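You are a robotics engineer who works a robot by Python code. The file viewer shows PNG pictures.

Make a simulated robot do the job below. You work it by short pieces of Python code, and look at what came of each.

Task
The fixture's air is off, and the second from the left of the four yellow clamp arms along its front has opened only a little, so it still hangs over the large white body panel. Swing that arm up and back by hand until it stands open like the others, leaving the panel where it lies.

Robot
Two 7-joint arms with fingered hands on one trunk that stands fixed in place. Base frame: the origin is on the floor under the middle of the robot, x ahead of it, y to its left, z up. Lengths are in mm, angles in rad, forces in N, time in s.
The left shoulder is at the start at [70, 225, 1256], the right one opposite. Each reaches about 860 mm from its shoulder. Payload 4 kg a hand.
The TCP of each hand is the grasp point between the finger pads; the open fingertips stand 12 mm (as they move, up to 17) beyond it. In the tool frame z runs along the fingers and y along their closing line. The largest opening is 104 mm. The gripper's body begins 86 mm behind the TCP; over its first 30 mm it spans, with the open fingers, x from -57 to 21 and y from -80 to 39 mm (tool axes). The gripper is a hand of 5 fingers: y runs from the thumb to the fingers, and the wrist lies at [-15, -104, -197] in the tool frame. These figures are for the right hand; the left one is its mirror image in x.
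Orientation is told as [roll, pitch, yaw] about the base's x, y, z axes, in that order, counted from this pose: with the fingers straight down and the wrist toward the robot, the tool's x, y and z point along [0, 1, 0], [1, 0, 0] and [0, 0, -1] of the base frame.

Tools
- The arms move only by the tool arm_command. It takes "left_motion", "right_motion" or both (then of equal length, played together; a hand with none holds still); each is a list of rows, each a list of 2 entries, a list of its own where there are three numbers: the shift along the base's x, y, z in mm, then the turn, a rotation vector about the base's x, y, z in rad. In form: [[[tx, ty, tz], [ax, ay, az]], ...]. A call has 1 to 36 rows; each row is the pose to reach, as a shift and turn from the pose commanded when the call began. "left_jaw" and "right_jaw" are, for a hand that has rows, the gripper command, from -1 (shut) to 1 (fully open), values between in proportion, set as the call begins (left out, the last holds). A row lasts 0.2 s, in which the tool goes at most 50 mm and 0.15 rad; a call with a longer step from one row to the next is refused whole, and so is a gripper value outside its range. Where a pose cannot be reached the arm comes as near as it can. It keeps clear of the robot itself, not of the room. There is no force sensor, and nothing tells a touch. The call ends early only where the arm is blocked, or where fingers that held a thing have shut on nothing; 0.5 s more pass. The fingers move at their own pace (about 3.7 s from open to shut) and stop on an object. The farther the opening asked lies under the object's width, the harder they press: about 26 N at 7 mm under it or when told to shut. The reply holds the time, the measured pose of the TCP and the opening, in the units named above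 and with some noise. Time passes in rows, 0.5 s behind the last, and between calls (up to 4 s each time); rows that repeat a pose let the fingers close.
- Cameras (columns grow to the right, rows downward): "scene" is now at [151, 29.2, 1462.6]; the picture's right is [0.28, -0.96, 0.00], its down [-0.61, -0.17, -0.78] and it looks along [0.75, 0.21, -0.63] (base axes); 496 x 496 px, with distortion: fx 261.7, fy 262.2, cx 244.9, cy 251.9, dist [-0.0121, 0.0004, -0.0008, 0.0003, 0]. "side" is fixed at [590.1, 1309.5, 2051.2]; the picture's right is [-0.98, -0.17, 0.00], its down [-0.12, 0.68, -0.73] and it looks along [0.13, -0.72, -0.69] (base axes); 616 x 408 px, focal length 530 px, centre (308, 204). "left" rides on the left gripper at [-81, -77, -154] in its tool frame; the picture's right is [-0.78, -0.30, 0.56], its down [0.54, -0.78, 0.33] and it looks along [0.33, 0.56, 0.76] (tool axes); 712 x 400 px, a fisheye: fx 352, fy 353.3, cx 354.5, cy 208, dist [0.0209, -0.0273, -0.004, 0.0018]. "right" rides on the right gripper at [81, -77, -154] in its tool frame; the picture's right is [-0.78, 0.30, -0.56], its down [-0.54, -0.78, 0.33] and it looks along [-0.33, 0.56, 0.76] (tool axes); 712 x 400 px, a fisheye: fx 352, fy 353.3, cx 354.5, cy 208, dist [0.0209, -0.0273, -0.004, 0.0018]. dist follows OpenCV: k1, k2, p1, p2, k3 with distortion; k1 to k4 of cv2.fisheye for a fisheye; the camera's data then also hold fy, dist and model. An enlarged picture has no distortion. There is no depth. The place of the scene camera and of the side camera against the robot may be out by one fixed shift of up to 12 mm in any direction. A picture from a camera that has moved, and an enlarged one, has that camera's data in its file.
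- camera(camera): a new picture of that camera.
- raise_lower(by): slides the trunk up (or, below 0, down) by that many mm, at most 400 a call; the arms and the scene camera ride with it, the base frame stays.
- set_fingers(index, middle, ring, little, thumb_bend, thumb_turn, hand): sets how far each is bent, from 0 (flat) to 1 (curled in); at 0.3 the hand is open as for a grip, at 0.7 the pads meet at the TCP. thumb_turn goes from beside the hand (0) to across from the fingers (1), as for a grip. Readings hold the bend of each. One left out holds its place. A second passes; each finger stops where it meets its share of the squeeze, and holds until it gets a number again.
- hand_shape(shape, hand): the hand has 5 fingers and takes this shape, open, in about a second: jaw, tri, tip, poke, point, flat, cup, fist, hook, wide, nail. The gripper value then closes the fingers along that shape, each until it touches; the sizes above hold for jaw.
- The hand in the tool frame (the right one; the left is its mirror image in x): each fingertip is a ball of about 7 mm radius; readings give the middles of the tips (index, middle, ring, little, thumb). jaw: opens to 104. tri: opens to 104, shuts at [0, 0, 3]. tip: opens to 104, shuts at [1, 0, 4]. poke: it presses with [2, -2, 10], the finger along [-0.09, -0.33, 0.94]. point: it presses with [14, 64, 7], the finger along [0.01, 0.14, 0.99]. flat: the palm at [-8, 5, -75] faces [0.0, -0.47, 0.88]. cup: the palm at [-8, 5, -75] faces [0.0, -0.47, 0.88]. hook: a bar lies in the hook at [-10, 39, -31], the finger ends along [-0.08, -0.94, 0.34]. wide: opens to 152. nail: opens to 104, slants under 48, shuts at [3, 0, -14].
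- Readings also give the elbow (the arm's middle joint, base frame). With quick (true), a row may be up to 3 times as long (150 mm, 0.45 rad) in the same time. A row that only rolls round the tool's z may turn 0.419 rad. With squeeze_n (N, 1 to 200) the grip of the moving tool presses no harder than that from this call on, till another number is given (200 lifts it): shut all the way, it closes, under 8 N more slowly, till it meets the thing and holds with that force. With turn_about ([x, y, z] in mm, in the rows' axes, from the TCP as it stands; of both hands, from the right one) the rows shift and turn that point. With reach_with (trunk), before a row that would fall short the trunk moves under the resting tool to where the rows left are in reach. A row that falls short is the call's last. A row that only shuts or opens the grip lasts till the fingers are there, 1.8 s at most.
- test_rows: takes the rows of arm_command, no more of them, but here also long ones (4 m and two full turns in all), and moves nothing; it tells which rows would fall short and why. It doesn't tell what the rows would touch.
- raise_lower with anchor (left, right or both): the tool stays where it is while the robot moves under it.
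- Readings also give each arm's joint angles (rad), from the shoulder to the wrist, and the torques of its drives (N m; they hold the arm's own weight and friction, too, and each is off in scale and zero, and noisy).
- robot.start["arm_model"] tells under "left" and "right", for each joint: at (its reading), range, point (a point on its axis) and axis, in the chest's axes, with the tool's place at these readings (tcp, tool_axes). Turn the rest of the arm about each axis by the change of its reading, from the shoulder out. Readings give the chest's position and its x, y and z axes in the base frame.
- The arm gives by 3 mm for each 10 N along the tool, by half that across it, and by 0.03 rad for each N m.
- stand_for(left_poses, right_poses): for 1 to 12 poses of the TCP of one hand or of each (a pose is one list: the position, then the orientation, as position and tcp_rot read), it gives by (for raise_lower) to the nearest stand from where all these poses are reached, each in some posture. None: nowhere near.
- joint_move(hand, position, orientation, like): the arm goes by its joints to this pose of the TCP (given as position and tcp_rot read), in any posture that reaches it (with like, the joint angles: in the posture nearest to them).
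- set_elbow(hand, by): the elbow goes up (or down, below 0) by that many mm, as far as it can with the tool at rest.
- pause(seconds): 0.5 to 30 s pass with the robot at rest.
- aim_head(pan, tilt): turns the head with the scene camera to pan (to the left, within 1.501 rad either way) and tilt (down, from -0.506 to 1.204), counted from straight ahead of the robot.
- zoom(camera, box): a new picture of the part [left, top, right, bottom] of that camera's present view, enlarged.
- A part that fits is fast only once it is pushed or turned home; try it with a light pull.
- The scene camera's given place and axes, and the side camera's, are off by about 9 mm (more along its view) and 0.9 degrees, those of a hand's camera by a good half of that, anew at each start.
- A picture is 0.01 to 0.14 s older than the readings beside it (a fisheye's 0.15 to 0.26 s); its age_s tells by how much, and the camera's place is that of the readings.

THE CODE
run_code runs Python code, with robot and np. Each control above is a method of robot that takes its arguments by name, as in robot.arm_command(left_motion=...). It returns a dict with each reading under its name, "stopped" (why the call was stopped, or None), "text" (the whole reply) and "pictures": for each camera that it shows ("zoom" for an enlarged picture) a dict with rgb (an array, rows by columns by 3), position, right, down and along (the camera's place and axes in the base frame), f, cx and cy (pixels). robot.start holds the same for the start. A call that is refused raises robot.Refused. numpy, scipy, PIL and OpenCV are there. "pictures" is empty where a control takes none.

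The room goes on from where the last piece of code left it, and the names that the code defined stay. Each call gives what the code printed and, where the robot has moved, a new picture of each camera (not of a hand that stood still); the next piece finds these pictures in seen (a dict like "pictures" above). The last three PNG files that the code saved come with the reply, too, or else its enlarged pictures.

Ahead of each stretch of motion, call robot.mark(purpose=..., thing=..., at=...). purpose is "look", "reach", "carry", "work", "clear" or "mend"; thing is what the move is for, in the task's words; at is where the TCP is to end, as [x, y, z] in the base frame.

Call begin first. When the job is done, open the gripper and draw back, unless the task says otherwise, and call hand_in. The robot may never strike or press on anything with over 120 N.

Request:
begin()

```text
The code runs in /workdir/runs/start0.
clock: 0.0
left_position: [301.6, 322.6, 1401.0]
left_tcp_rot: [0.001, -0.001, -0.001]
left_opening: 103.9
left_shape: jaw
left_bend: [0.3, 0.3, 0.3, 0.3, 0.3, 0.97]
left_fingertips: [[-6.0, 57.9, 3.2], [10.5, 58.7, 4.0], [28.5, 59.7, 0.5], [42.6, 57.5, -18.7], [-0.7, -59.1, 2.7]]
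left_joint angles: [0.515, 2.14, 0.461, 1.99, 2.204, -1.587, 0.597]
left_joint torques: [2.42, 8.0, 5.85, -3.86, -0.6, 0.61, -0.02]
left_elbow: [-6.2, 501.6, 1427.4]
right_position: [372.6, 24.8, 1434.7]
right_tcp_rot: [0.002, 0.001, -0.003]
right_opening: 103.9
right_shape: jaw
right_bend: [0.3, 0.3, 0.3, 0.3, 0.3, 0.97]
right_fingertips: [[5.9, 58.5, 3.2], [-10.5, 58.8, 3.6], [-28.4, 58.7, -0.4], [-42.8, 56.7, -18.7], [0.0, -59.1, 2.2]]
right_joint angles: [2.506, 0.227, -1.375, 1.548, -1.285, 1.829, -1.752]
right_joint torques: [10.41, 2.76, 4.85, -3.66, -0.91, -0.1, 0.07]
right_elbow: [260.5, -283.0, 1519.1]
trunk travel left (down, up): [-751.0, 189.0]
chest position: [0.5, 0.8, 1254.4]
chest axes: [[1.0, -0.0002, -0.0001], [0.0002, 1.0, -0.0002], [0.0001, 0.0002, 1.0]]
head pan, tilt: [0.281, 0.681]
at 0 s; pictures: scene, right, left, side
```

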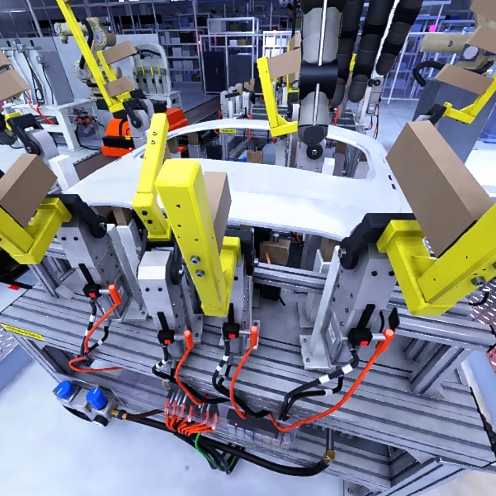

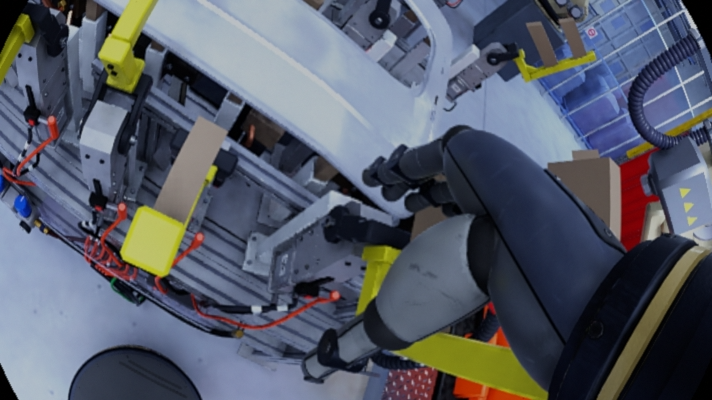

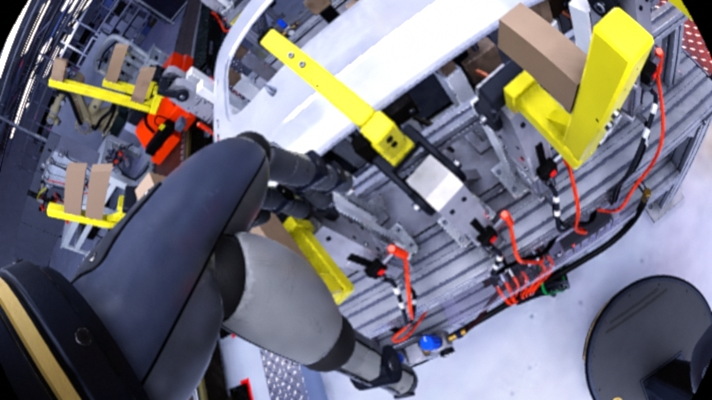

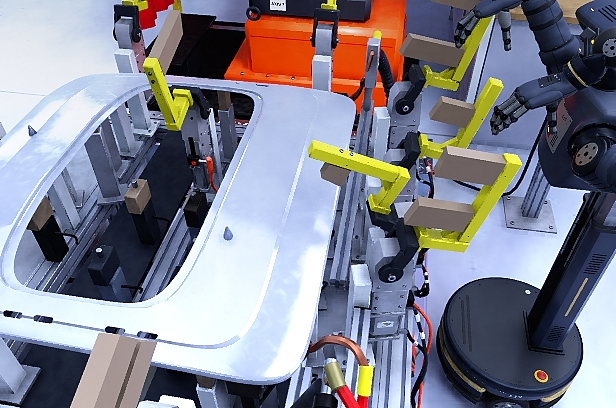

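```python
import numpy as np, cv2, json
from PIL import Image
S=robot.start
print(S.keys())
for k,v in S['pictures'].items():
    print(k,{a:(b if a!='rgb' else b.shape) for a,b in v.items()})
print(S['arm_model'])
z1=robot.zoom(camera='side',box=[290,110,470,290])
z2=robot.zoom(camera='scene',box=[90,100,290,300])
for z in (z1,z2):
    print(z['text']); print({a:(b if a!='rgb' else b.shape) for a,b in z['pictures']['zoom'].items()})
```

```text
dict_keys(['stopped', 'text', 'clock', 'left_position', 'left_tcp_rot', 'left_opening', 'left_shape', 'left_bend', 'left_fingertips', 'left_joint angles', 'left_joint torques', 'left_elbow', 'right_position', 'right_tcp_rot', 'right_opening', 'right_shape', 'right_bend', 'right_fingertips', 'right_joint angles', 'right_joint torques', 'right_elbow', 'trunk travel left (down, up)', 'chest position', 'chest axes', 'head pan, tilt', 'pictures', 'arm_model'])
scene {'position': array([ 151. ,   29.2, 1462.6]), 'right': array([ 2.763e-01, -9.611e-01,  1.000e-04]), 'down': array([-0.6055, -0.1742, -0.7766]), 'along': array([ 0.7464,  0.2145, -0.63  ]), 'f': 261.7, 'cx': 244.9, 'cy': 251.9, 'fy': 262.2, 'dist': array([-0.0121,  0.0004, -0.0008,  0.0003,  0.    ]), 'model': 'radial', 'age_s': 0.018, 'rgb': (496, 496, 3)}
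right {'position': array([ 294.4,  105.5, 1589.5]), 'right': array([ 0.2951, -0.7776,  0.5552]), 'down': array([-0.778 , -0.5328, -0.3328]), 'along': array([ 0.5546, -0.3337, -0.7622]), 'f': 352.0, 'cx': 354.5, 'cy': 208.0, 'fy': 353.3, 'dist': array([ 0.0209, -0.0273, -0.004 ,  0.0018]), 'model': 'fisheye', 'age_s': 0.21, 'rgb': (400, 712, 3)}
left {'position': array([ 224.3,  241.3, 1556.8]), 'right': array([-0.295 , -0.7768, -0.5564]), 'down': array([-0.7771,  0.5338, -0.3333]), 'along': array([ 0.5559,  0.3341, -0.7611]), 'f': 352.0, 'cx': 354.5, 'cy': 208.0, 'fy': 353.3, 'dist': array([ 0.0209, -0.0273, -0.004 ,  0.0018]), 'model': 'fisheye', 'age_s': 0.238, 'rgb': (400, 712, 3)}
side {'position': array([ 590.1, 1309.5, 2051.2]), 'right': array([-0.9848, -0.1734,  0.    ]), 'down': array([-0.1192,  0.6767, -0.7265]), 'along': array([ 0.126 , -0.7155, -0.6871]), 'f': 529.9, 'cx': 308.0, 'cy': 204.0, 'age_s': 0.1, 'rgb': (408, 616, 3)}
{'left': {'at': [0.51487, 2.13942, 0.46164, 1.98933, 2.20383, -1.58703, 0.59603], 'range': [[-1.15192, 2.96706], [-0.40143, 2.56563], [-2.56563, 2.56563], [0.03491, 2.51327], [-2.86234, 2.86234], [-2.00713, 2.00713], [-3.00197, 3.00197]], 'point': [[69.9, 154.8, 0.1], [69.9, 224.8, 0.1], [43.6, 308.2, 46.5], [-5.8, 498.0, 170.2], [58.7, 455.8, 235.6], [195.9, 337.4, 343.3], [229.0, 337.4, 299.4]], 'axis': [[0.0, -1.0, -0.0002], [0.8703, -0.0001, 0.4926], [0.2653, -0.8425, -0.4688], [0.7592, 0.4822, -0.4371], [-0.6508, 0.5616, -0.5109], [-0.4485, -0.8273, -0.3382], [-0.602, -0.0001, 0.7985]], 'slides': [False, False, False, False, False, False, False], 'tcp': [300.4, 322.4, 146.1], 'tool_axes': [[0.0002, 1.0, 0.0003], [1.0, -0.0002, 0.0003], [0.0003, 0.0003, -1.0]]}, 'right': {'at': [2.50612, 0.22619, -1.37584, 1.54863, -1.28439, 1.82841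, -1.75196], 'range': [[-1.15192, 2.96706], [-0.40143, 2.56563], [-2.56563, 2.56563], [0.03491, 2.51327], [-2.86234, 2.86234], [-2.00713, 2.00713], [-3.00197, 3.00197]], 'point': [[69.9, -155.2, 0.1], [69.9, -225.2, 0.0], [127.1, -247.4, 77.7], [260.2, -280.1, 264.7], [270.5, -190.7, 311.0], [267.9, 9.7, 376.2], [301.0, 9.7, 332.2]], 'axis': [[0.0, -1.0, -0.0002], [0.8048, 0.0001, -0.5935], [0.5784, -0.2244, 0.7843], [-0.8154, -0.1889, 0.5473], [-0.0126, 0.9508, 0.3095], [-0.7856, 0.1821, -0.5914], [0.6014, 0.0001, -0.7989]], 'slides': [False, False, False, False, False, False, False], 'tcp': [372.3, 24.8, 178.9], 'tool_axes': [[0.0014, 1.0, 0.0012], [1.0, -0.0014, -0.0005], [-0.0005, 0.0012, -1.0]]}}
2.27 times; it has an f, cx and cy of its own
{'position': array([ 590.1, 1309.5, 2051.2]), 'right': array([-0.9848, -0.1734,  0.    ]), 'down': array([-0.1192,  0.6767, -0.7265]), 'along': array([ 0.126 , -0.7155, -0.6871]), 'f': 1201.2, 'cx': 144.8, 'cy': 213.1, 'age_s': 0.1, 'rgb': (408, 616, 3)}
2.46 times; it has an f, cx and cy of its own
{'position': array([ 151. ,   29.2, 1462.6]), 'right': array([ 2.763e-01, -9.611e-01,  1.000e-04]), 'down': array([-0.6055, -0.1742, -0.7766]), 'along': array([ 0.7464,  0.2145, -0.63  ]), 'f': 644.6, 'cx': 384.5, 'cy': 376.3, 'age_s': 0.018, 'rgb': (496, 496, 3)}
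at 0 s; pictures: 002_zoom.png, 003_zoom.png
```

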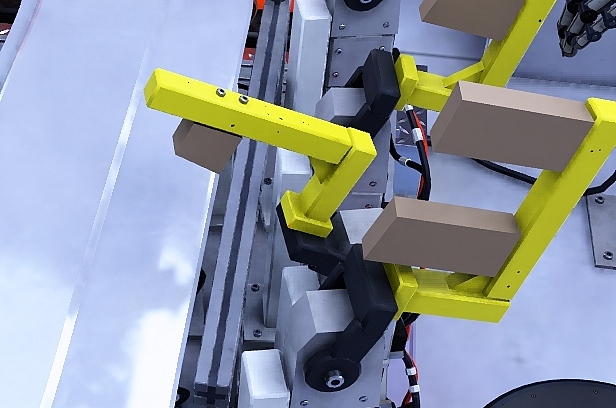

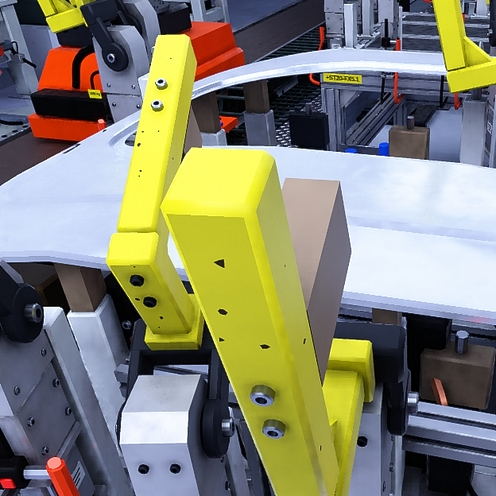

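```python
def Z(cam,box,name=None):
    z=robot.zoom(camera=cam,box=box)['pictures']['zoom']
    if name: Image.fromarray(z['rgb']).save(name)
    return z
def ray(p,u,v):
    fy=p.get('fy',p['f'])
    K=np.array([[p['f'],0,p['cx']],[0,fy,p['cy']],[0,0,1.]])
    pt=np.array([[[u,v]]],float)
    m=p.get('model')
    if m=='fisheye': x,y=cv2.fisheye.undistortPoints(pt,K,np.array(p['dist']))[0,0]
    elif m=='radial': x,y=cv2.undistortPoints(pt,K,np.array(p['dist']))[0,0]
    else: x,y=(u-p['cx'])/p['f'],(v-p['cy'])/fy
    d=x*np.array(p['right'])+y*np.array(p['down'])+np.array(p['along'])
    return np.array(p['position'],float),d/np.linalg.norm(d)
def proj(p,P):
    P=np.atleast_2d(np.array(P,float))-p['position']
    c=np.stack([P@p['right'],P@p['down'],P@p['along']],1)
    fy=p.get('fy',p['f'])
    K=np.array([[p['f'],0,p['cx']],[0,fy,p['cy']],[0,0,1.]])
    m=p.get('model')
    if m=='fisheye': return cv2.fisheye.projectPoints(c[None],np.zeros(3),np.zeros(3),K,np.array(p['dist']))[0][0]
    d=np.array(p['dist']) if m=='radial' else np.zeros(5)
    return cv2.projectPoints(c,np.zeros(3),np.zeros(3),K,d)[0][:,0]
def tri(*obs):
    A=np.zeros((3,3));b=np.zeros(3);R=[]
    for p,u,v in obs:
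        o,d=ray(p,u,v);M=np.eye(3)-np.outer(d,d);A+=M;b+=M@o;R.append((o,M))
    X=np.linalg.solve(A,b)
    return X.round(1),[round(float(np.linalg.norm(M@(X-o))),1) for o,M in R]
zs=z1['pictures']['zoom'];zc=z2['pictures']['zoom']
zl=Z('left',[240,10,500,250],'zl.png')
zr=Z('right',[40,0,220,200],'zr.png')
zs2=Z('side',[350,150,450,290],'zs2.png')
for z in (zl,zr,zs2): print({a:(b if a!='rgb' else b.shape) for a,b in z.items()})
```

```text
{'position': array([ 224.3,  241.3, 1556.8]), 'right': array([-0.295 , -0.7768, -0.5564]), 'down': array([-0.7771,  0.5338, -0.3333]), 'along': array([ 0.5559,  0.3341, -0.7611]), 'f': 816.9, 'cx': 308.6, 'cy': 577.8, 'age_s': 0.238, 'rgb': (712, 712, 3)}
{'position': array([ 294.4,  105.5, 1589.5]), 'right': array([ 0.2951, -0.7776,  0.5552]), 'down': array([-0.778 , -0.5328, -0.3328]), 'along': array([ 0.5546, -0.3337, -0.7622]), 'f': 597.1, 'cx': 951.1, 'cy': 676.4, 'age_s': 0.21, 'rgb': (712, 712, 3)}
{'position': array([ 590.1, 1309.5, 2051.2]), 'right': array([-0.9848, -0.1734,  0.    ]), 'down': array([-0.1192,  0.6767, -0.7265]), 'along': array([ 0.126 , -0.7155, -0.6871]), 'f': 1544.4, 'cx': 39.9, 'cy': 157.4, 'age_s': 0.1, 'rgb': (408, 616, 3)}
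at 0 s; pictures: zl.png, zr.png, zs2.png
```

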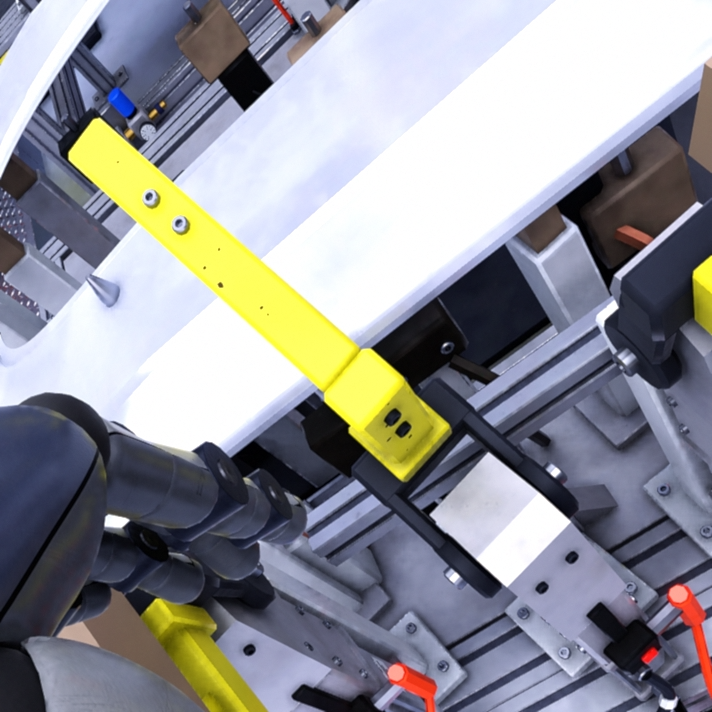

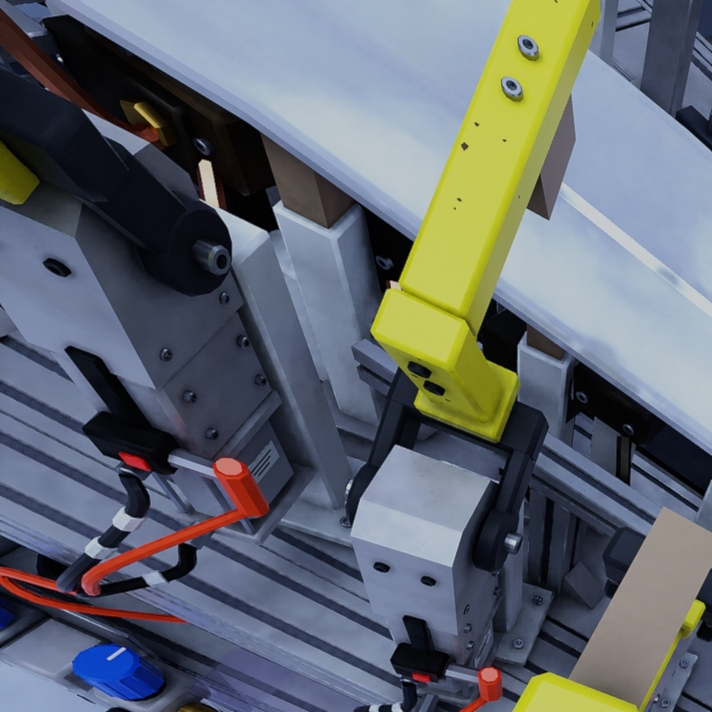

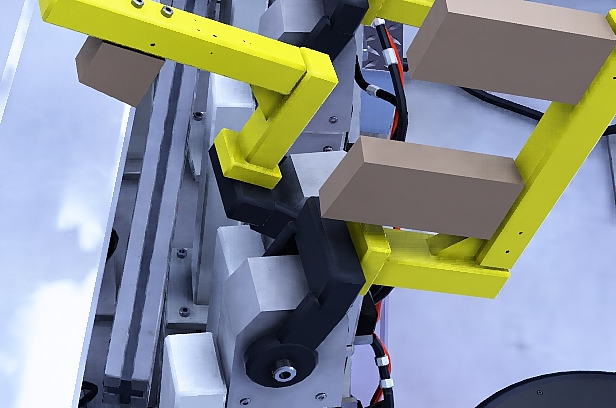

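```python
print('bolt far',tri((zs,221,92),(zc,160,84),(zl,150,197),(zr,529,46)), tri((zl,150,197),(zr,529,46)))
print('bolt near',tri((zs,244,99),(zc,157,105),(zl,180,223),(zr,512,88)), tri((zl,180,223),(zr,512,88)))
print('pivot R',tri((zc,229,426),(zl,558,471),(zr,514,543)),tri((zl,558,471),(zr,514,543)))
print('pivot L',tri((zl,450,579),(zr,347,490)))
print('tip R',tri((zc,188,35),(zl,99,118),(zs,157,68)))
print('tip L',tri((zc,158,36),(zl,68,155),(zs,153,84)))
print('post top back L',tri((zc,107,262),(zl,361,430),(zr,371,330),(zs,376,153)))
print('post top back R',tri((zc,153,264),(zl,405,380),(zr,452,368),(zs,371,135)))
print('post top front R',tri((zc,159,234),(zl,368,347),(zr,468,320),(zs,349,127)))
print('post top front L',tri((zc,111,234),(zl,324,396),(zr,387,288),(zs,351,145)))
print('post bolt up',tri((zc,137,281),(zl,393,416),(zr,420,369)))
print('post bolt low',tri((zc,149,301),(zl,403,430),(zr,434,387)))
za=Z('side',[300,125,370,195],'za.png')
zb=Z('side',[390,60,540,260],'zb.png')
zd=Z('scene',[0,130,260,390],'zd.png')
```

```text
bolt far (array([ 676.6,  364. , 1319. ]), [3.7, 21.4, 13.8, 6.3]) (array([ 655.8,  346.3, 1338.7]), [1.9, 1.9])
bolt near (array([ 653.9,  356.9, 1307.9]), [3.7, 20.3, 13.5, 5.8]) (array([ 633.4,  339.6, 1328.7]), [1.9, 1.9])
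pivot R (array([ 521.5,  265.9, 1081.3]), [17.3, 11.6, 10.2]) (array([ 512.7,  257. , 1113.5]), [4.6, 4.6])
pivot L (array([ 487.9,  346.6, 1111.6]), [2.1, 2.1])
tip R (array([ 738.8,  367.7, 1341.8]), [19.0, 15.2, 5.7])
tip L (array([ 737. ,  396.2, 1341.2]), [20.9, 14.8, 7.7])
post top back L (array([ 514.2,  332.8, 1236.4]), [18.6, 10.9, 8.2, 4.5])
post top back R (array([ 522.5,  300.2, 1235.4]), [18.4, 11.9, 8.6, 1.8])
post top front R (array([ 546.5,  307.1, 1247.9]), [18.6, 12.0, 9.0, 2.2])
post top front L (array([ 538.3,  340.3, 1247.3]), [20.7, 11.7, 5.3, 7.8])
post bolt up (array([ 518.5,  316.2, 1221.2]), [18.1, 11.6, 9.4])
post bolt low (array([ 529.8,  319.9, 1195.2]), [17.5, 11.0, 9.4])
at 0 s; pictures: za.png, zb.png, zd.png
```

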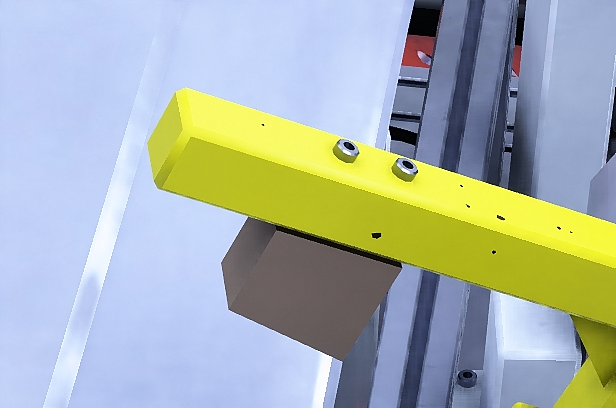

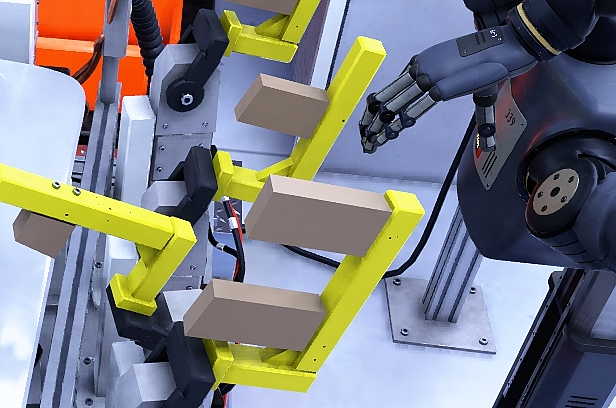

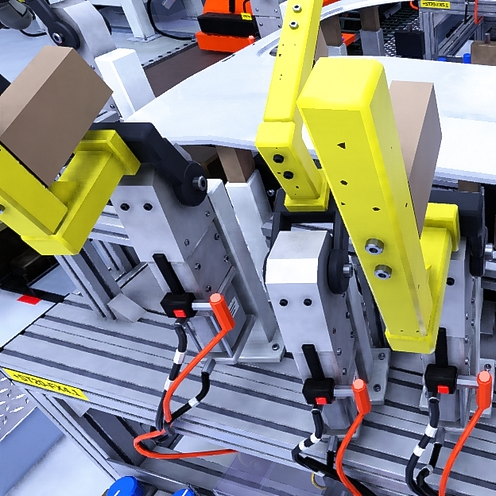

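```python
from scipy.spatial.transform import Rotation as Rot
R0=np.array([[0,1,0],[1,0,0],[0,0,-1.]]).T
def toolR(rpy): return Rot.from_euler('xyz',rpy).as_matrix()@R0
def tips(r,h): return np.array(r[h+'_position'])+np.array(r[h+'_fingertips'])@toolR(r[h+'_tcp_rot']).T
TL=tips(S,'left');TR=tips(S,'right');print(TL,TR)
def draw(p,pts,name,rad=7,scale=1):
    im=np.ascontiguousarray(p['rgb'].copy())
    if scale!=1: im=cv2.resize(im,None,fx=scale,fy=scale,interpolation=cv2.INTER_CUBIC)
    pts=np.atleast_2d(pts)
    for i,(P,uv) in enumerate(zip(pts,proj(p,pts))):
        r=max(2,int(rad*p['f']*scale/np.linalg.norm(P-p['position'])))
        c=tuple(int(round(x)) for x in (uv+.5)*scale-.5)
        if abs(c[0])<5000 and abs(c[1])<5000: cv2.circle(im,c,r,(255,0,0),1)
    if name: Image.fromarray(im).save(name)
    return im
h1=Z('side',[480,75,570,145]);h2=Z('side',[440,0,530,65]);h3=Z('scene',[280,50,400,170])
a=draw(h1,TL,None);b=draw(h2,TR,None)
Image.fromarray(np.vstack([a,b])).save('h12.png')
draw(h3,TR,'h3.png')
print(proj(h1,TL),proj(h2,TR),proj(h3,TR))
h4=Z('left',[240,150,450,400]);h5=Z('right',[270,140,470,400])
Image.fromarray(np.hstack([draw(h4,TL,None),draw(h5,TR,None)])).save('h45.png')
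print(proj(h4,TL),proj(h5,TR))
```

```text
[[ 359.4971513   316.54530283 1397.85190319]
 [ 360.31443479  333.04528555 1397.06920398]
 [ 361.32891228  351.04077107 1400.58820047]
 [ 359.12378119  365.12377619 1419.80008126]
 [ 242.5020625   321.96179796 1398.24020271]] [[ 431.11423846   30.53087153 1431.453308  ]
 [ 431.36460673   14.13087943 1431.02020903]
 [ 431.2148476    -3.77671607 1434.98449908]
 [ 429.18981903  -18.20727711 1453.25765336]
 [ 313.49810871   24.98170622 1432.55910549]]
[[134.29395929 287.92579334]
 [135.06116223 315.41382781]
 [138.53472189 335.99750494]
 [161.64133871 315.02432719]
 [470.42191627 328.20206041]] [[149.77462143 282.55006398]
 [147.63328766 264.59754914]
 [148.56150613 235.11194694]
 [161.48337203 176.60017534]
 [454.94248586 297.73927638]] [[211.76353676 150.14116103]
 [291.42047983 155.32527036]
 [387.7640009  136.14828625]
 [499.78115324  26.28559107]
 [232.0352489  259.66633136]]
[[345.61969954 104.86479178]
 [297.35955743 139.25915917]
 [236.35872393 168.90883777]
 [144.01208372 181.1497749 ]
 [499.66904905 615.11936779]] [[352.06166207 119.67317324]
 [398.51085473 153.89861138]
 [457.40783107 185.25261726]
 [545.37866482 198.23730225]
 [206.56590331 612.06262679]]
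at 0 s; pictures: h12.png, h3.png, h45.png
```

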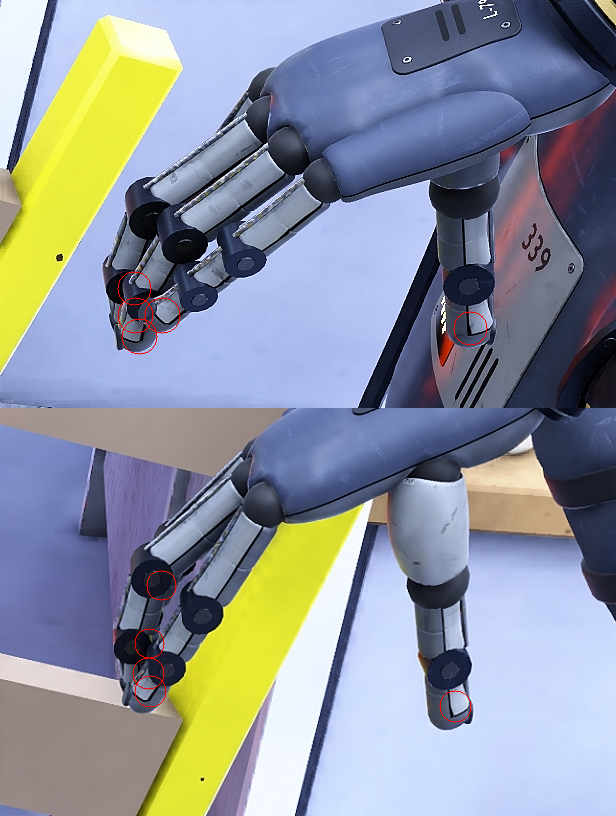

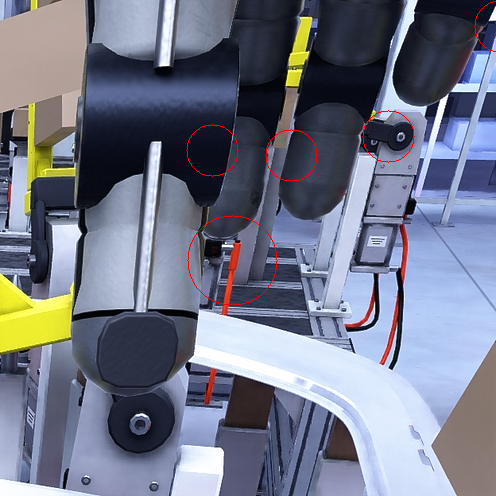

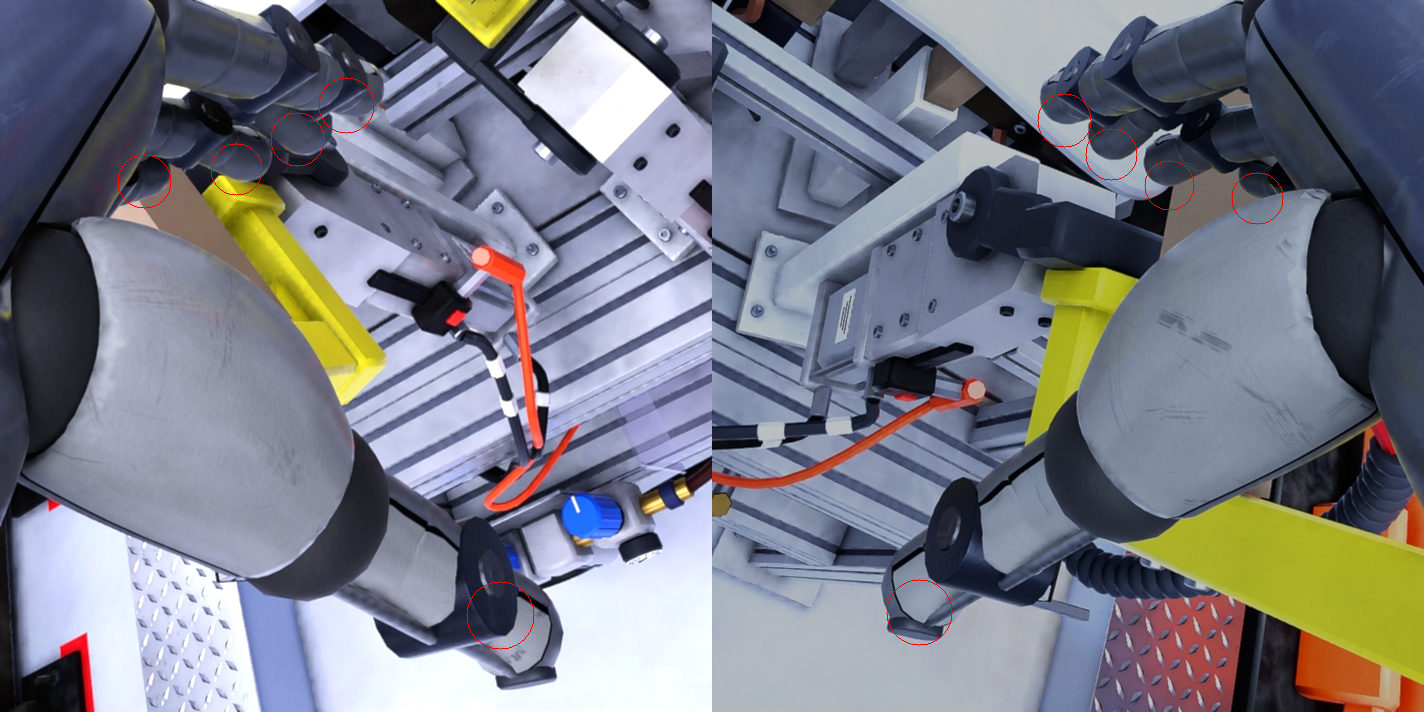

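```python
ze=Z('left',[440,0,700,240],'ze.png')
zf=Z('right',[60,100,260,300],'zf.png')
zg=Z('side',[395,60,535,200],'zg.png')
```

```text
at 0 s; pictures: ze.png, zf.png, zg.png
```

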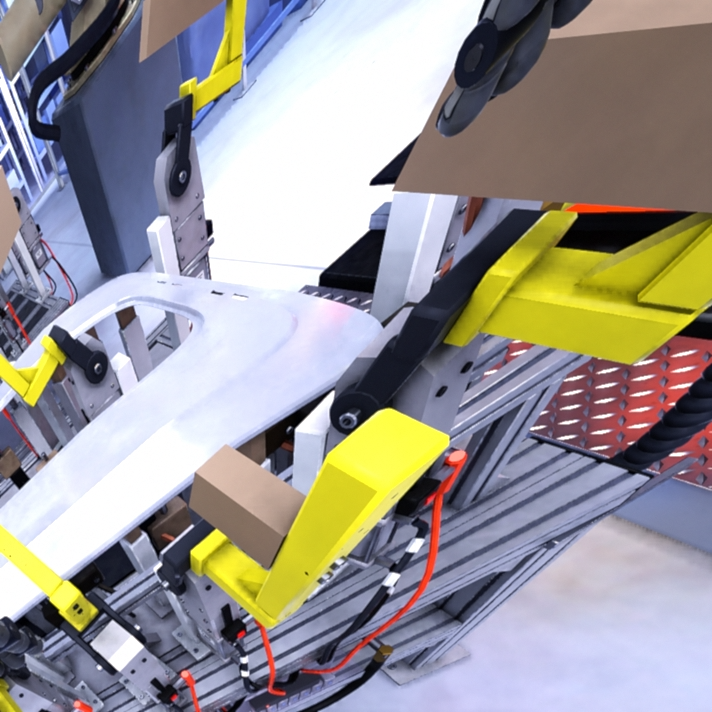

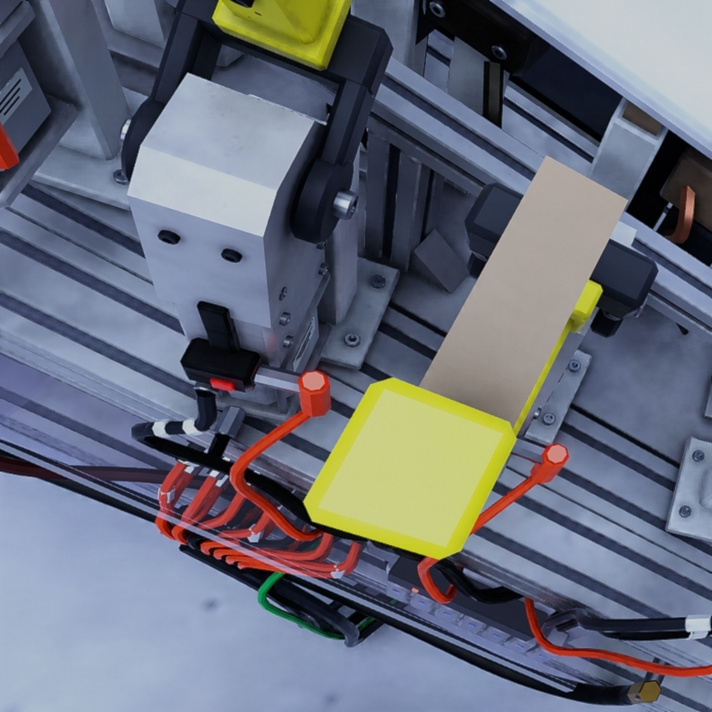

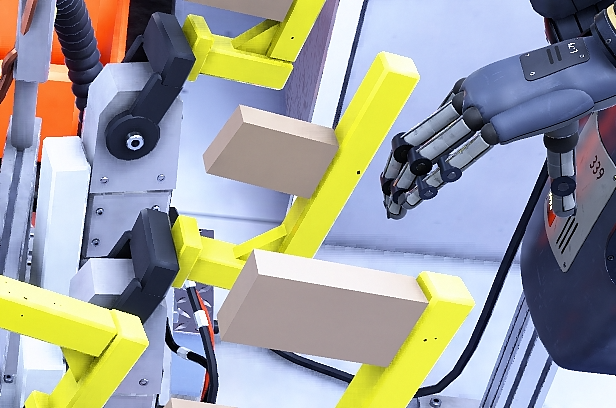

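```python
from scipy.optimize import least_squares
P0=S['pictures']
camof={}
for n,l in dict(side=[zs,zs2,za,zb,zg,h1,h2,P0['side']],scene=[zc,zd,h3,P0['scene']],left=[zl,ze,h4,P0['left']],right=[zr,zf,h5,P0['right']]).items():
    for p in l: p['cam']=n
obs={
'boltfar':[(za,347,147),(zc,160,83),(zl,150,197),(zr,529,46)],
'boltnear':[(za,406,165),(zc,157,104),(zl,180,223),(zr,512,88)],
'pivR':[(zc,230,426),(zl,559,471),(zr,515,543),(zf,349,205)],
'pivL':[(zl,450,579),(zr,347,490)],
'tipR':[(zc,188,35),(zl,99,118),(za,187,88)],
'tipL':[(zc,158,36),(zl,68,155),(za,181,131)],
'postbolt1':[(zc,137,281),(zl,393,416),(zr,420,369)],
'postbolt2':[(zc,149,301),(zl,403,430),(zr,434,387)],
'postBL':[(zc,107,262),(zl,361,430),(zr,371,330),(zs,376,153)],
'postFR':[(zc,159,234),(zl,368,347),(zr,468,320),(zs,349,127)],
'b3L':[(zf,547,156),(zc,284,178),(ze,193,471),(zg,243,121)],
'b3R':[(zf,628,201),(zc,341,180),(ze,226,445),(zg,240,104)],
'tip3':[(zf,412,468),(zc,220,181),(ze,388,449),(zg,398,65)],
'piv4L':[(ze,348,420),(zg,135,143),(h5,243,208)],
'piv1R':[(zr,219,260),(zd,202,183)],
'or2':[(zl,680,595),(zr,490,675),(zf,314,381),(zc,55,463),(zd,359,384)],
'or1':[(zl,398,674),(zr,229,467),(zd,216,298),(h4,482,257)],
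'or3':[(zf,557,454),(zd,485,375)],
'or4':[(ze,459,456),(h5,263,389),(P0['scene'],389,333)],
'bb1':[(zl,541,588),(zr,381,567),(zc,143,469)],
'bb2':[(zl,571,557),(zr,428,581),(zc,175,468)],
'pin':[(zl,88,277),(P0['side'],227,226.5)],
'brass':[(zf,648,692),(ze,386,650),(P0['scene'],330,455)],
}
known=[(h1,471,328,TL[4]),(h1,138,335,TL[2]),(h2,447,303,TR[4]),(h2,146,286,TR[0]),
(h3,134,338,TR[4]),(h3,235,208,TR[1]),(h3,314,188,TR[2]),(h3,425,72,TR[3]),
(h4,355,92,TL[0]),(h4,299,133,TL[1]),(h4,238,163,TL[2]),(h4,146,178,TL[3]),(h4,520,635,TL[4]),
(h5,356,98,TR[0]),(h5,401,133,TR[1]),(h5,459,160,TR[2]),(h5,550,175,TR[3]),(h5,206,595,TR[4])]
cams=['side','scene','left','right']
def corr(p,c):
    q=dict(p);A=np.stack([p['right'],p['down'],p['along']],1)
    q['position']=p['position']+A@c[:3]
    B=A@Rot.from_rotvec(c[3:6]).as_matrix()
    q['right'],q['down'],q['along']=B.T
    return q
names=list(obs)
def camdir(p,u,v):
    o,d=ray(p,u,v);A=np.stack([p['right'],p['down'],p['along']],1);return np.linalg.solve(A,d)
pre={n:[(p,camdir(p,u,v)) for p,u,v in obs[n]] for n in names}
prek=[(p,camdir(p,u,v),X) for p,u,v,X in known]
def rr(p,dc,c,X):
    A=np.stack([p['right'],p['down'],p['along']],1)
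    o=p['position']+A@c[:3];d=A@Rot.from_rotvec(c[3:6]).apply(dc);d/=np.linalg.norm(d)
    v=X-o;return np.cross(d,v),np.linalg.norm(v)
def res(x):
    C={n:x[6*i:6*i+6] for i,n in enumerate(cams)};X=x[24:].reshape(-1,3);r=[]
    for n,Xi in zip(names,X):
        for p,dc in pre[n]:
            e,L=rr(p,dc,C[p['cam']],Xi);r+=list(e/L/(0.001 if p['cam']=='side' else 0.002))
    for p,dc,Xi in prek:
        e,L=rr(p,dc,C[p['cam']],Xi);r+=list(e/1.5)
    for n in cams:
        s=(9,.011) if n in('side','scene') else (4,.007)
        r+=list(C[n][:3]/s[0])+list(C[n][3:]/s[1])
    return np.array(r)
x0=np.r_[np.zeros(24),np.concatenate([tri(*obs[n])[0] for n in names])]
sol=least_squares(res,x0,loss='soft_l1',x_scale='jac')
C={n:sol.x[6*i:6*i+6] for i,n in enumerate(cams)}
np.set_printoptions(suppress=True,precision=3)
print(C,sol.cost)
def cc(p): return corr(p,C[p['cam']])
PT={}
for n in names:
    PT[n],e=tri(*[(cc(p),u,v) for p,u,v in obs[n]]);print(n,PT[n],e)
```

```text
{'side': array([-2.775,  6.586,  3.415,  0.006,  0.003,  0.   ]), 'scene': array([ 11.567, -12.088,   3.199,   0.   ,   0.008,   0.013]), 'left': array([-0.883, -0.625,  8.84 , -0.01 , -0.006, -0.   ]), 'right': array([-1.328,  4.667,  1.087, -0.003,  0.004,  0.001])} 255.29842722937832
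boltfar [ 678.9  359.6 1319.2] [0.2, 0.8, 0.4, 0.2]
boltnear [ 656.1  352.5 1308.4] [0.2, 0.1, 0.4, 0.6]
pivR [ 531.3  265.4 1074.7] [0.3, 0.7, 0.7, 0.4]
pivL [ 500.6  359.1 1080.4] [2.1, 2.1]
tipR [ 741.5  362.7 1342.7] [0.9, 0.4, 0.8]
tipL [ 738.7  390.9 1342.1] [0.6, 0.4, 0.4]
postbolt1 [ 525.9  315.  1219.1] [0.6, 0.6, 0.1]
postbolt2 [ 537.3  318.8 1192.8] [0.3, 0.3, 0.4]
postBL [ 516.7  329.7 1237.8] [0.2, 1.2, 1.1, 0.4]
postFR [ 548.8  303.9 1248.9] [1.3, 0.3, 2.2, 1.6]
b3L [ 457.1  153.2 1342.8] [1.2, 0.9, 1.0, 0.3]
b3R [ 459.6  125.  1342.4] [0.3, 0.9, 0.9, 0.3]
tip3 [ 338.8  122.  1390.4] [0.4, 0.3, 0.6, 0.7]
piv4L [ 535.   -42.1 1188.7] [1.1, 0.3, 0.9]
piv1R [ 561.2  463.3 1142.6] [0.1, 0.1]
or2 [ 377.7  210.8 1178.9] [35.1, 31.2, 31.1, 64.6, 67.1]
or1 [ 498.   447.2 1010.2] [0.7, 0.2, 0.7, 0.4]
or3 [487.5  91.1 992.5] [0.4, 0.4]
or4 [ 497.4 -157.6 1056.2] [0.9, 1.1, 0.2]
bb1 [ 464.5  311.6 1075.3] [0.5, 0.6, 0.2]
bb2 [ 471.6  286.1 1076. ] [0.6, 0.6, 0.1]
pin [ 915.3  512.2 1185.5] [0.8, 0.8]
brass [ 435.4 -157.4  532.2] [0.8, 0.7, 0.6]
at 0 s; pictures: none, as the robot has not moved
```

```python
obs['or2']=[(zl,680,595),(zr,490,675),(zf,314,381),(zd,359,384)]
obs['or1'].append((zc,55,463))
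del obs['pivL']
names=list(obs)
pre={n:[(p,camdir(p,u,v)) for p,u,v in obs[n]] for n in names}
x0=np.r_[np.zeros(24),np.concatenate([tri(*obs[n])[0] for n in names])]
sol=least_squares(res,x0,loss='soft_l1',x_scale='jac')
C={n:sol.x[6*i:6*i+6] for i,n in enumerate(cams)}
print(C,sol.cost)
for n in names:
    PT[n],e=tri(*[(cc(p),u,v) for p,u,v in obs[n]]);print(n,PT[n],e)
d=PT['boltfar']-PT['postbolt1'];print('yaw',np.degrees(np.arctan2(d[1],d[0])))
d=(PT['tipL']+PT['tipR'])/2-PT['postbolt1'];print('yaw',np.degrees(np.arctan2(d[1],d[0])))
d=(PT['tipL']+PT['tipR'])/2-(PT['bb1']+PT['bb2'])/2;print('yaw',np.degrees(np.arctan2(d[1],d[0])))
d=PT['tipR']-PT['postFR'];print('el',np.degrees(np.arctan2(d[2],np.hypot(*d[:2]))))
zh=Z('side',[370,140,540,300],'zh.png');zh['cam']='side'
zi=Z('left',[370,100,480,230],'zi.png');zi['cam']='left'
zj=Z('scene',[140,140,280,340],'zj.png');zj['cam']='scene'
```

```text
{'side': array([-2.222,  5.781,  3.006,  0.006,  0.003,  0.002]), 'scene': array([ 11.148, -11.639,   2.94 ,   0.001,   0.009,   0.014]), 'left': array([-0.846, -0.313,  9.087, -0.009, -0.007,  0.   ]), 'right': array([-1.73 ,  4.778,  0.872, -0.002,  0.006,  0.001])} 25.311486636838453
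boltfar [ 679.1  359.3 1319.5] [0.3, 0.7, 0.4, 0.1]
boltnear [ 656.3  352.3 1308.7] [0.2, 0.1, 0.4, 0.7]
pivR [ 531.8  265.3 1074.6] [0.3, 0.6, 0.5, 0.4]
tipR [ 741.7  362.3 1343.1] [0.9, 0.4, 0.8]
tipL [ 738.9  390.5 1342.5] [0.6, 0.4, 0.4]
postbolt1 [ 526.1  314.9 1219.2] [0.6, 0.6, 0.0]
postbolt2 [ 537.6  318.7 1192.9] [0.3, 0.3, 0.4]
postBL [ 517.   329.5 1237.9] [0.2, 1.1, 1.0, 0.4]
postFR [ 549.1  303.7 1249. ] [1.3, 0.3, 2.1, 1.6]
b3L [ 457.2  153.2 1342.8] [1.2, 0.9, 1.0, 0.4]
b3R [ 459.7  125.  1342.4] [0.2, 0.9, 0.9, 0.3]
tip3 [ 338.7  122.1 1390.3] [0.4, 0.3, 0.6, 0.8]
piv4L [ 535.2  -42.4 1188.6] [1.0, 0.4, 0.8]
piv1R [ 561.2  462.5 1143.2] [0.0, 0.0]
or2 [471.  246.4 938.8] [0.6, 0.4, 0.1, 0.5]
or1 [ 498.8  447.  1010.4] [0.7, 0.4, 0.4, 0.5, 0.5]
or3 [488.1  90.8 992.2] [0.3, 0.3]
or4 [ 498.  -158.4 1055.3] [0.9, 1.1, 0.2]
bb1 [ 465.   311.5 1075.2] [0.6, 0.7, 0.3]
bb2 [ 472.2  286.1 1075.9] [0.7, 0.8, 0.1]
pin [ 915.9  511.8 1186.1] [0.7, 0.7]
brass [ 436.7 -158.5  529.2] [0.4, 0.7, 0.5]
yaw 16.182521415205333
yaw 16.019558296005172
yaw 15.93982536187929
el 25.05237212899963
at 0 s; pictures: zh.png, zi.png, zj.png
```

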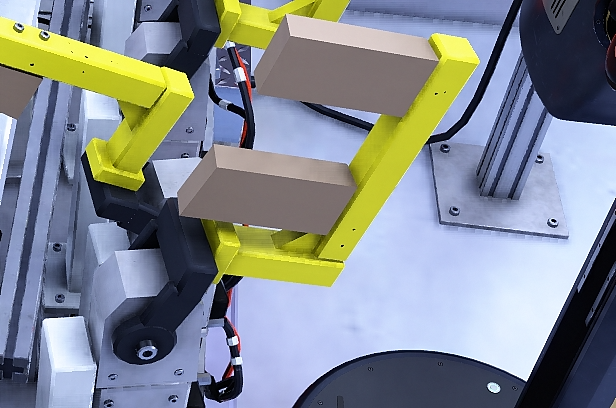

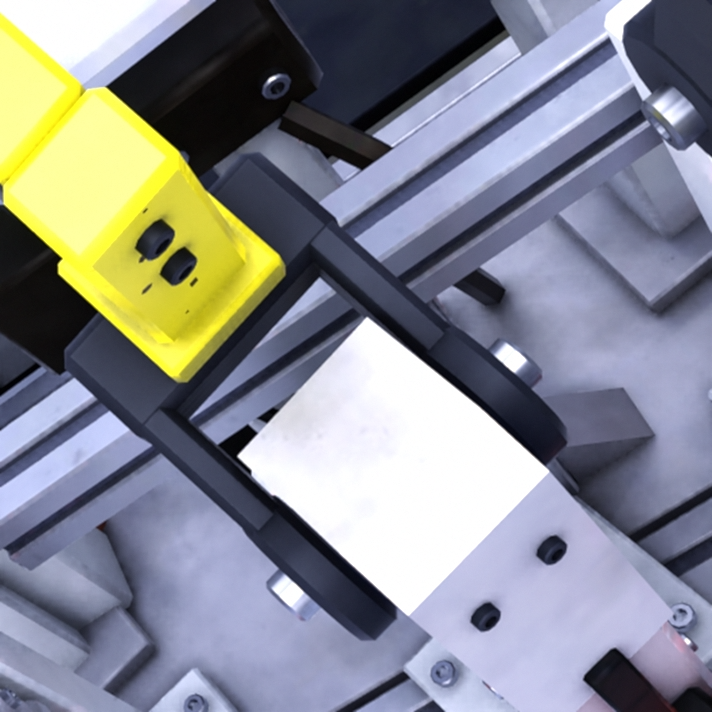

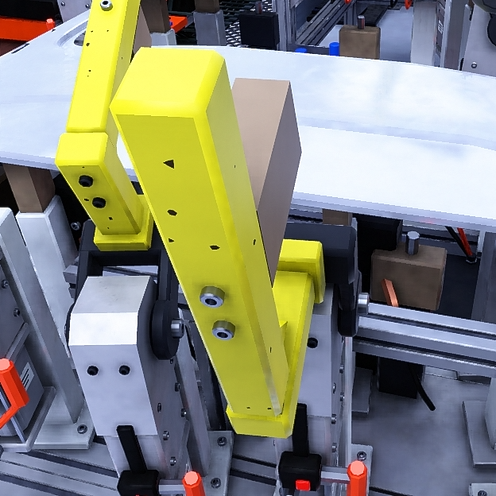

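```python
def onplane(p,u,v,n,c):
    o,d=ray(cc(p),u,v);return o+d*(c-n@o)/(n@d)
yaw=np.radians(16.0);U=np.array([np.cos(yaw),np.sin(yaw),0]);A=np.array([-np.sin(yaw),np.cos(yaw),0]);Zv=np.array([0,0,1.])
ca=np.mean([A@PT[k] for k in('boltfar','boltnear','postbolt1','postbolt2')])
PIV=PT['pivR']+A*(ca-A@PT['pivR']);print('PIV',PIV,ca)
def armF(th):
    t=np.radians(th);return np.stack([U*np.cos(t)+Zv*np.sin(t),A,-U*np.sin(t)+Zv*np.cos(t)],1)
def toarm(X,th=25): return (np.array(X)-PIV)@armF(th)
def fromarm(x,th=25): return PIV+np.array(x,float)@armF(th).T
for k in ('boltfar','boltnear','tipR','tipL','postBL','postFR','postbolt1','postbolt2'): print(k,toarm(PT[k]))
for nm,(u,v),off in [('tip bottom L',(160,189),17),('bar bottom L mid',(401,264),17),('bar bottom L',(572,315),17),('block top front',(277,229),14),('block top back',(401,267),14),('block bot front',(228,309),14),('block bot back',(345,360),14)]:
    print(nm,toarm(onplane(za,u,v,A,ca+off)))
# clamp 3
m=(PT['b3L']+PT['b3R'])/2;d=m-PT['tip3'];y3=np.arctan2(d[1],d[0]);print('yaw3',np.degrees(y3))
A3=np.array([-np.sin(y3),np.cos(y3),0]);U3=np.array([np.cos(y3),np.sin(y3),0])
a=onplane(zg,419,78,A3,A3@m+17);b=onplane(zg,313,256,A3,A3@m+17);d=a-b;print(a,b,np.degrees(np.arctan2(d[2],d@U3)))
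a=onplane(zg,243,121,A3,A3@m+14);b=onplane(zg,338,145,A3,A3@m+14);d=b-a;print(a,b,np.degrees(np.arctan2(d[2],d@U3))-90)
for u,v in[(212,297),(223,332)]: print(onplane(zj,u,v,A3,A3@m))
# clamp 1
for y1 in (8,16,24):
    y1=np.radians(y1);A1=np.array([-np.sin(y1),np.cos(y1),0]);U1=np.array([np.cos(y1),np.sin(y1),0])
    c1=A1@PT['piv1R']+50
    print('piv1L',onplane(zh,147,352,A1,c1+50),PT['piv1R']+100*A1)
    a=onplane(zh,478,60,A1,c1+17);b=onplane(zh,346,260,A1,c1+17);d=a-b;print(a,b,np.degrees(np.arctan2(d[2],d@U1)))
    print('blocks',[onplane(zh,u,v,A1,c1+14) for u,v in [(290,38),(254,92),(216,173),(179,216)]])
```

```text
PIV [ 518.152  312.895 1074.6  ] 157.95191325891597
boltfar [255.309   0.244 151.165]
boltnear [229.133  -0.2   151.454]
tipR [320.569 -14.127 146.773]
tipL [324.921  13.752 144.082]
postBL [ 72.158  16.279 146.534]
postFR [ 98.369 -17.369 146.559]
postbolt1 [ 68.535  -0.263 127.59 ]
postbolt2 [68.389  0.22  98.639]
tip bottom L [322.486  17.    118.804]
bar bottom L mid [216.974  17.    118.116]
bar bottom L [138.421  17.    118.62 ]
block top front [269.841  14.    114.883]
block top back [214.598  14.    114.762]
block bot front [270.111  14.     71.804]
block bot back [213.169  14.     63.782]
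yaw3 8.079857602773986
[ 323.635  137.132 1388.347] [ 372.014  144.    1206.251] 105.02087039186556
[ 457.368  153.087 1343.124] [ 374.226  141.284 1321.184] -255.35767272266315
[ 343.998  122.852 1297.085]
[ 350.149  123.725 1271.41 ]
piv1L [ 536.375  559.994 1141.759] [ 547.283  561.527 1143.2  ]
[ 336.071  498.519 1438.455] [ 385.448  505.458 1226.605] 103.24439021896586
blocks [array([ 471.142,  514.472, 1452.55 ]), array([ 488.298,  516.883, 1401.855]), array([ 504.228,  519.122, 1318.888]), array([ 526.767,  522.29 , 1270.435])]
piv1L [ 536.331  559.399 1141.044] [ 533.636  558.626 1143.2  ]
[ 325.391  464.583 1413.144] [ 378.908  479.929 1200.691] 104.6842980825196
blocks [array([ 469.364,  502.746, 1443.836]), array([ 487.118,  507.836, 1394.534]), array([ 503.499,  512.534, 1312.852]), array([ 526.506,  519.131, 1267.335])]
piv1L [ 536.445  560.942 1142.898] [ 520.526  553.855 1143.2  ]
[ 313.045  425.355 1383.885] [ 371.607  451.428 1171.761] 106.81475488804536
blocks [array([ 467.564,  490.867, 1435.009]), array([ 485.973,  499.064, 1387.436]), array([ 502.839,  506.573, 1307.391]), array([ 526.333,  517.033, 1265.277])]
at 0 s; pictures: none, as the robot has not moved
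```

```python
for nm,o in dict(tfl=[(zd,50,46),(zh,216,173)],tfr=[(zd,77,48),(zh,215,144)],bfr=[(zd,113,92),(zh,178,190)],up_bfr=[(P0['scene'],29.5,87),(zh,253,66)],postcornerL=[(h4,345,405),(zh,336,288)]).items():
    print(nm,tri(*[(cc(p),u,v) for p,u,v in o]))
AM=S['arm_model']['left']
def fk(q,chest=np.array([0.5,0.8,1254.4])):
    R=np.eye(3);t=np.zeros(3);pts=[];axs=[]
    for i in range(7):
        p=np.array(AM['point'][i]);a=np.array(AM['axis'][i]);a=a/np.linalg.norm(a)
        pts.append(R@p+t+chest);axs.append(R@a)
        Ri=Rot.from_rotvec(a*(q[i]-AM['at'][i])).as_matrix()
        t=t+R@(p-Ri@p);R=R@Ri
    return R@np.array(AM['tcp'])+t+chest,R@np.array(AM['tool_axes']).T,np.array(pts),np.array(axs)
q0=np.array(S['left_joint angles']);print(fk(q0))
zk=Z('side',[470,0,616,200],'zk.png');zk['cam']='side'
r=robot.test_rows(left_motion=[[[450,60,-20],[0,-0.2,0.28]]]);print(r)
```

```text
tfl (array([ 506.1,  516. , 1318.1]), [2.6, 2.6])
tfr (array([ 506.9,  484. , 1319.2]), [1.6, 1.6])
bfr (array([ 528.4,  491. , 1269.1]), [0.4, 0.4])
up_bfr (array([ 503.8,  464.4, 1406.6]), [23.5, 23.5])
postcornerL (array([ 384.1,  486.9, 1173.4]), [2.3, 2.3])
(array([ 300.839,  323.14 , 1400.253]), array([[-0.001,  1.   , -0.001],
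       [ 1.   ,  0.001,  0.   ],
       [ 0.   , -0.001, -1.   ]]), array([[  70.4  ,  155.6  , 1254.5  ],
       [  70.4  ,  225.6  , 1254.5  ],
       [  44.07 ,  308.969, 1300.939],
       [  -5.39 ,  498.699, 1424.722],
       [  59.17 ,  456.462, 1490.04 ],
       [ 196.483,  338.012, 1597.539],
       [ 229.548,  338.05 , 1553.613]]), array([[ 0.   , -1.   , -0.   ],
       [ 0.87 , -0.   ,  0.493],
       [ 0.266, -0.842, -0.469],
       [ 0.759,  0.483, -0.437],
       [-0.651,  0.562, -0.51 ],
       [-0.449, -0.827, -0.338],
       [-0.601, -0.001,  0.799]]))
{'stopped': None, 'text': 'left hand would fall short: row 1 (row 1: joint 2 at its end (1 is at the shoulder); short by 28.0 mm and 0.017 rad; another posture of the arm reaches the last pose; with reach_with the robot looks for a place from which the rows are in reach)\nleft fingertips at the last pose, as now bent (base frame): [[807.0, 393.0, 1390.0], [804.0, 409.0, 1389.0], [799.0, 426.0, 1393.0], [789.0, 439.0, 1410.0], [695.0, 367.0, 1368.0]]', 'left hand would fall short': 'row 1 (row 1: joint 2 at its end (1 is at the shoulder); short by 28.0 mm and 0.017 rad; another posture of the arm reaches the last pose; with reach_with the robot looks for a place from which the rows are in reach)', 'left fingertips at the last pose, as now bent (base frame)': [[807.0, 393.0, 1390.0], [804.0, 409.0, 1389.0], [799.0, 426.0, 1393.0], [789.0, 439.0, 1410.0], [695.0, 367.0, 1368.0]], 'pictures': {}}
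at 0 s; pictures: scene, side, zk.png
```

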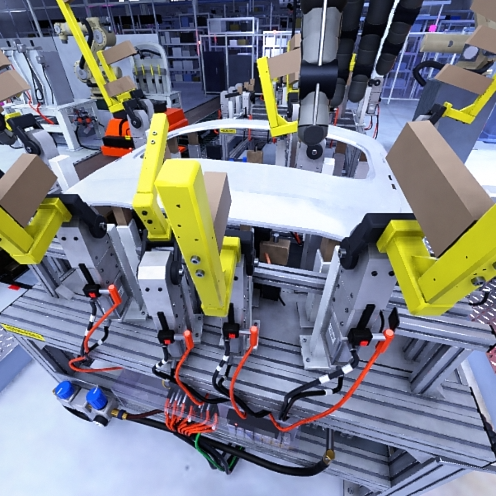

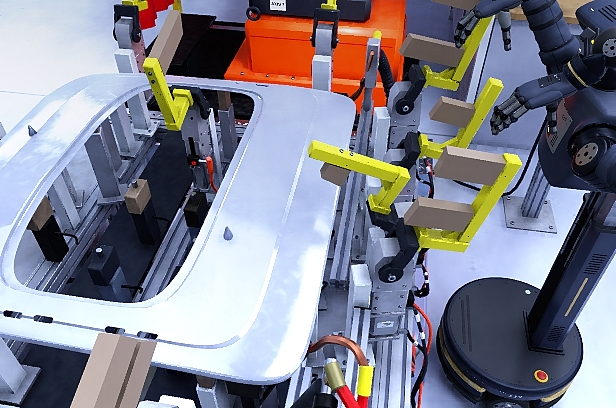

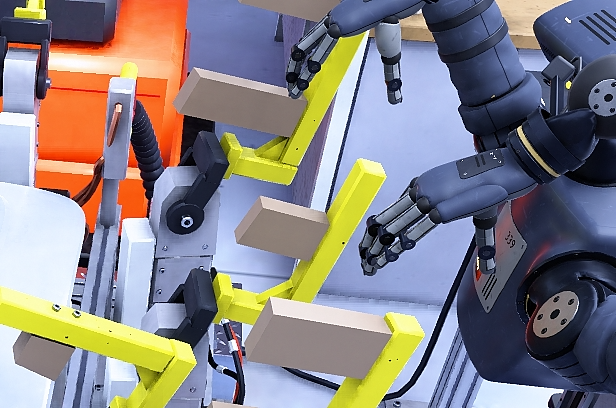

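```python
zm=Z('side',[390,0,540,100],'zm.png');zm['cam']='side'
zn=Z('scene',[330,0,496,330],'zn.png');zn['cam']='scene'
zo=Z('right',[350,220,620,400],'zo.png');zo['cam']='right'
```

```text
at 0 s; pictures: zm.png, zn.png, zo.png
```

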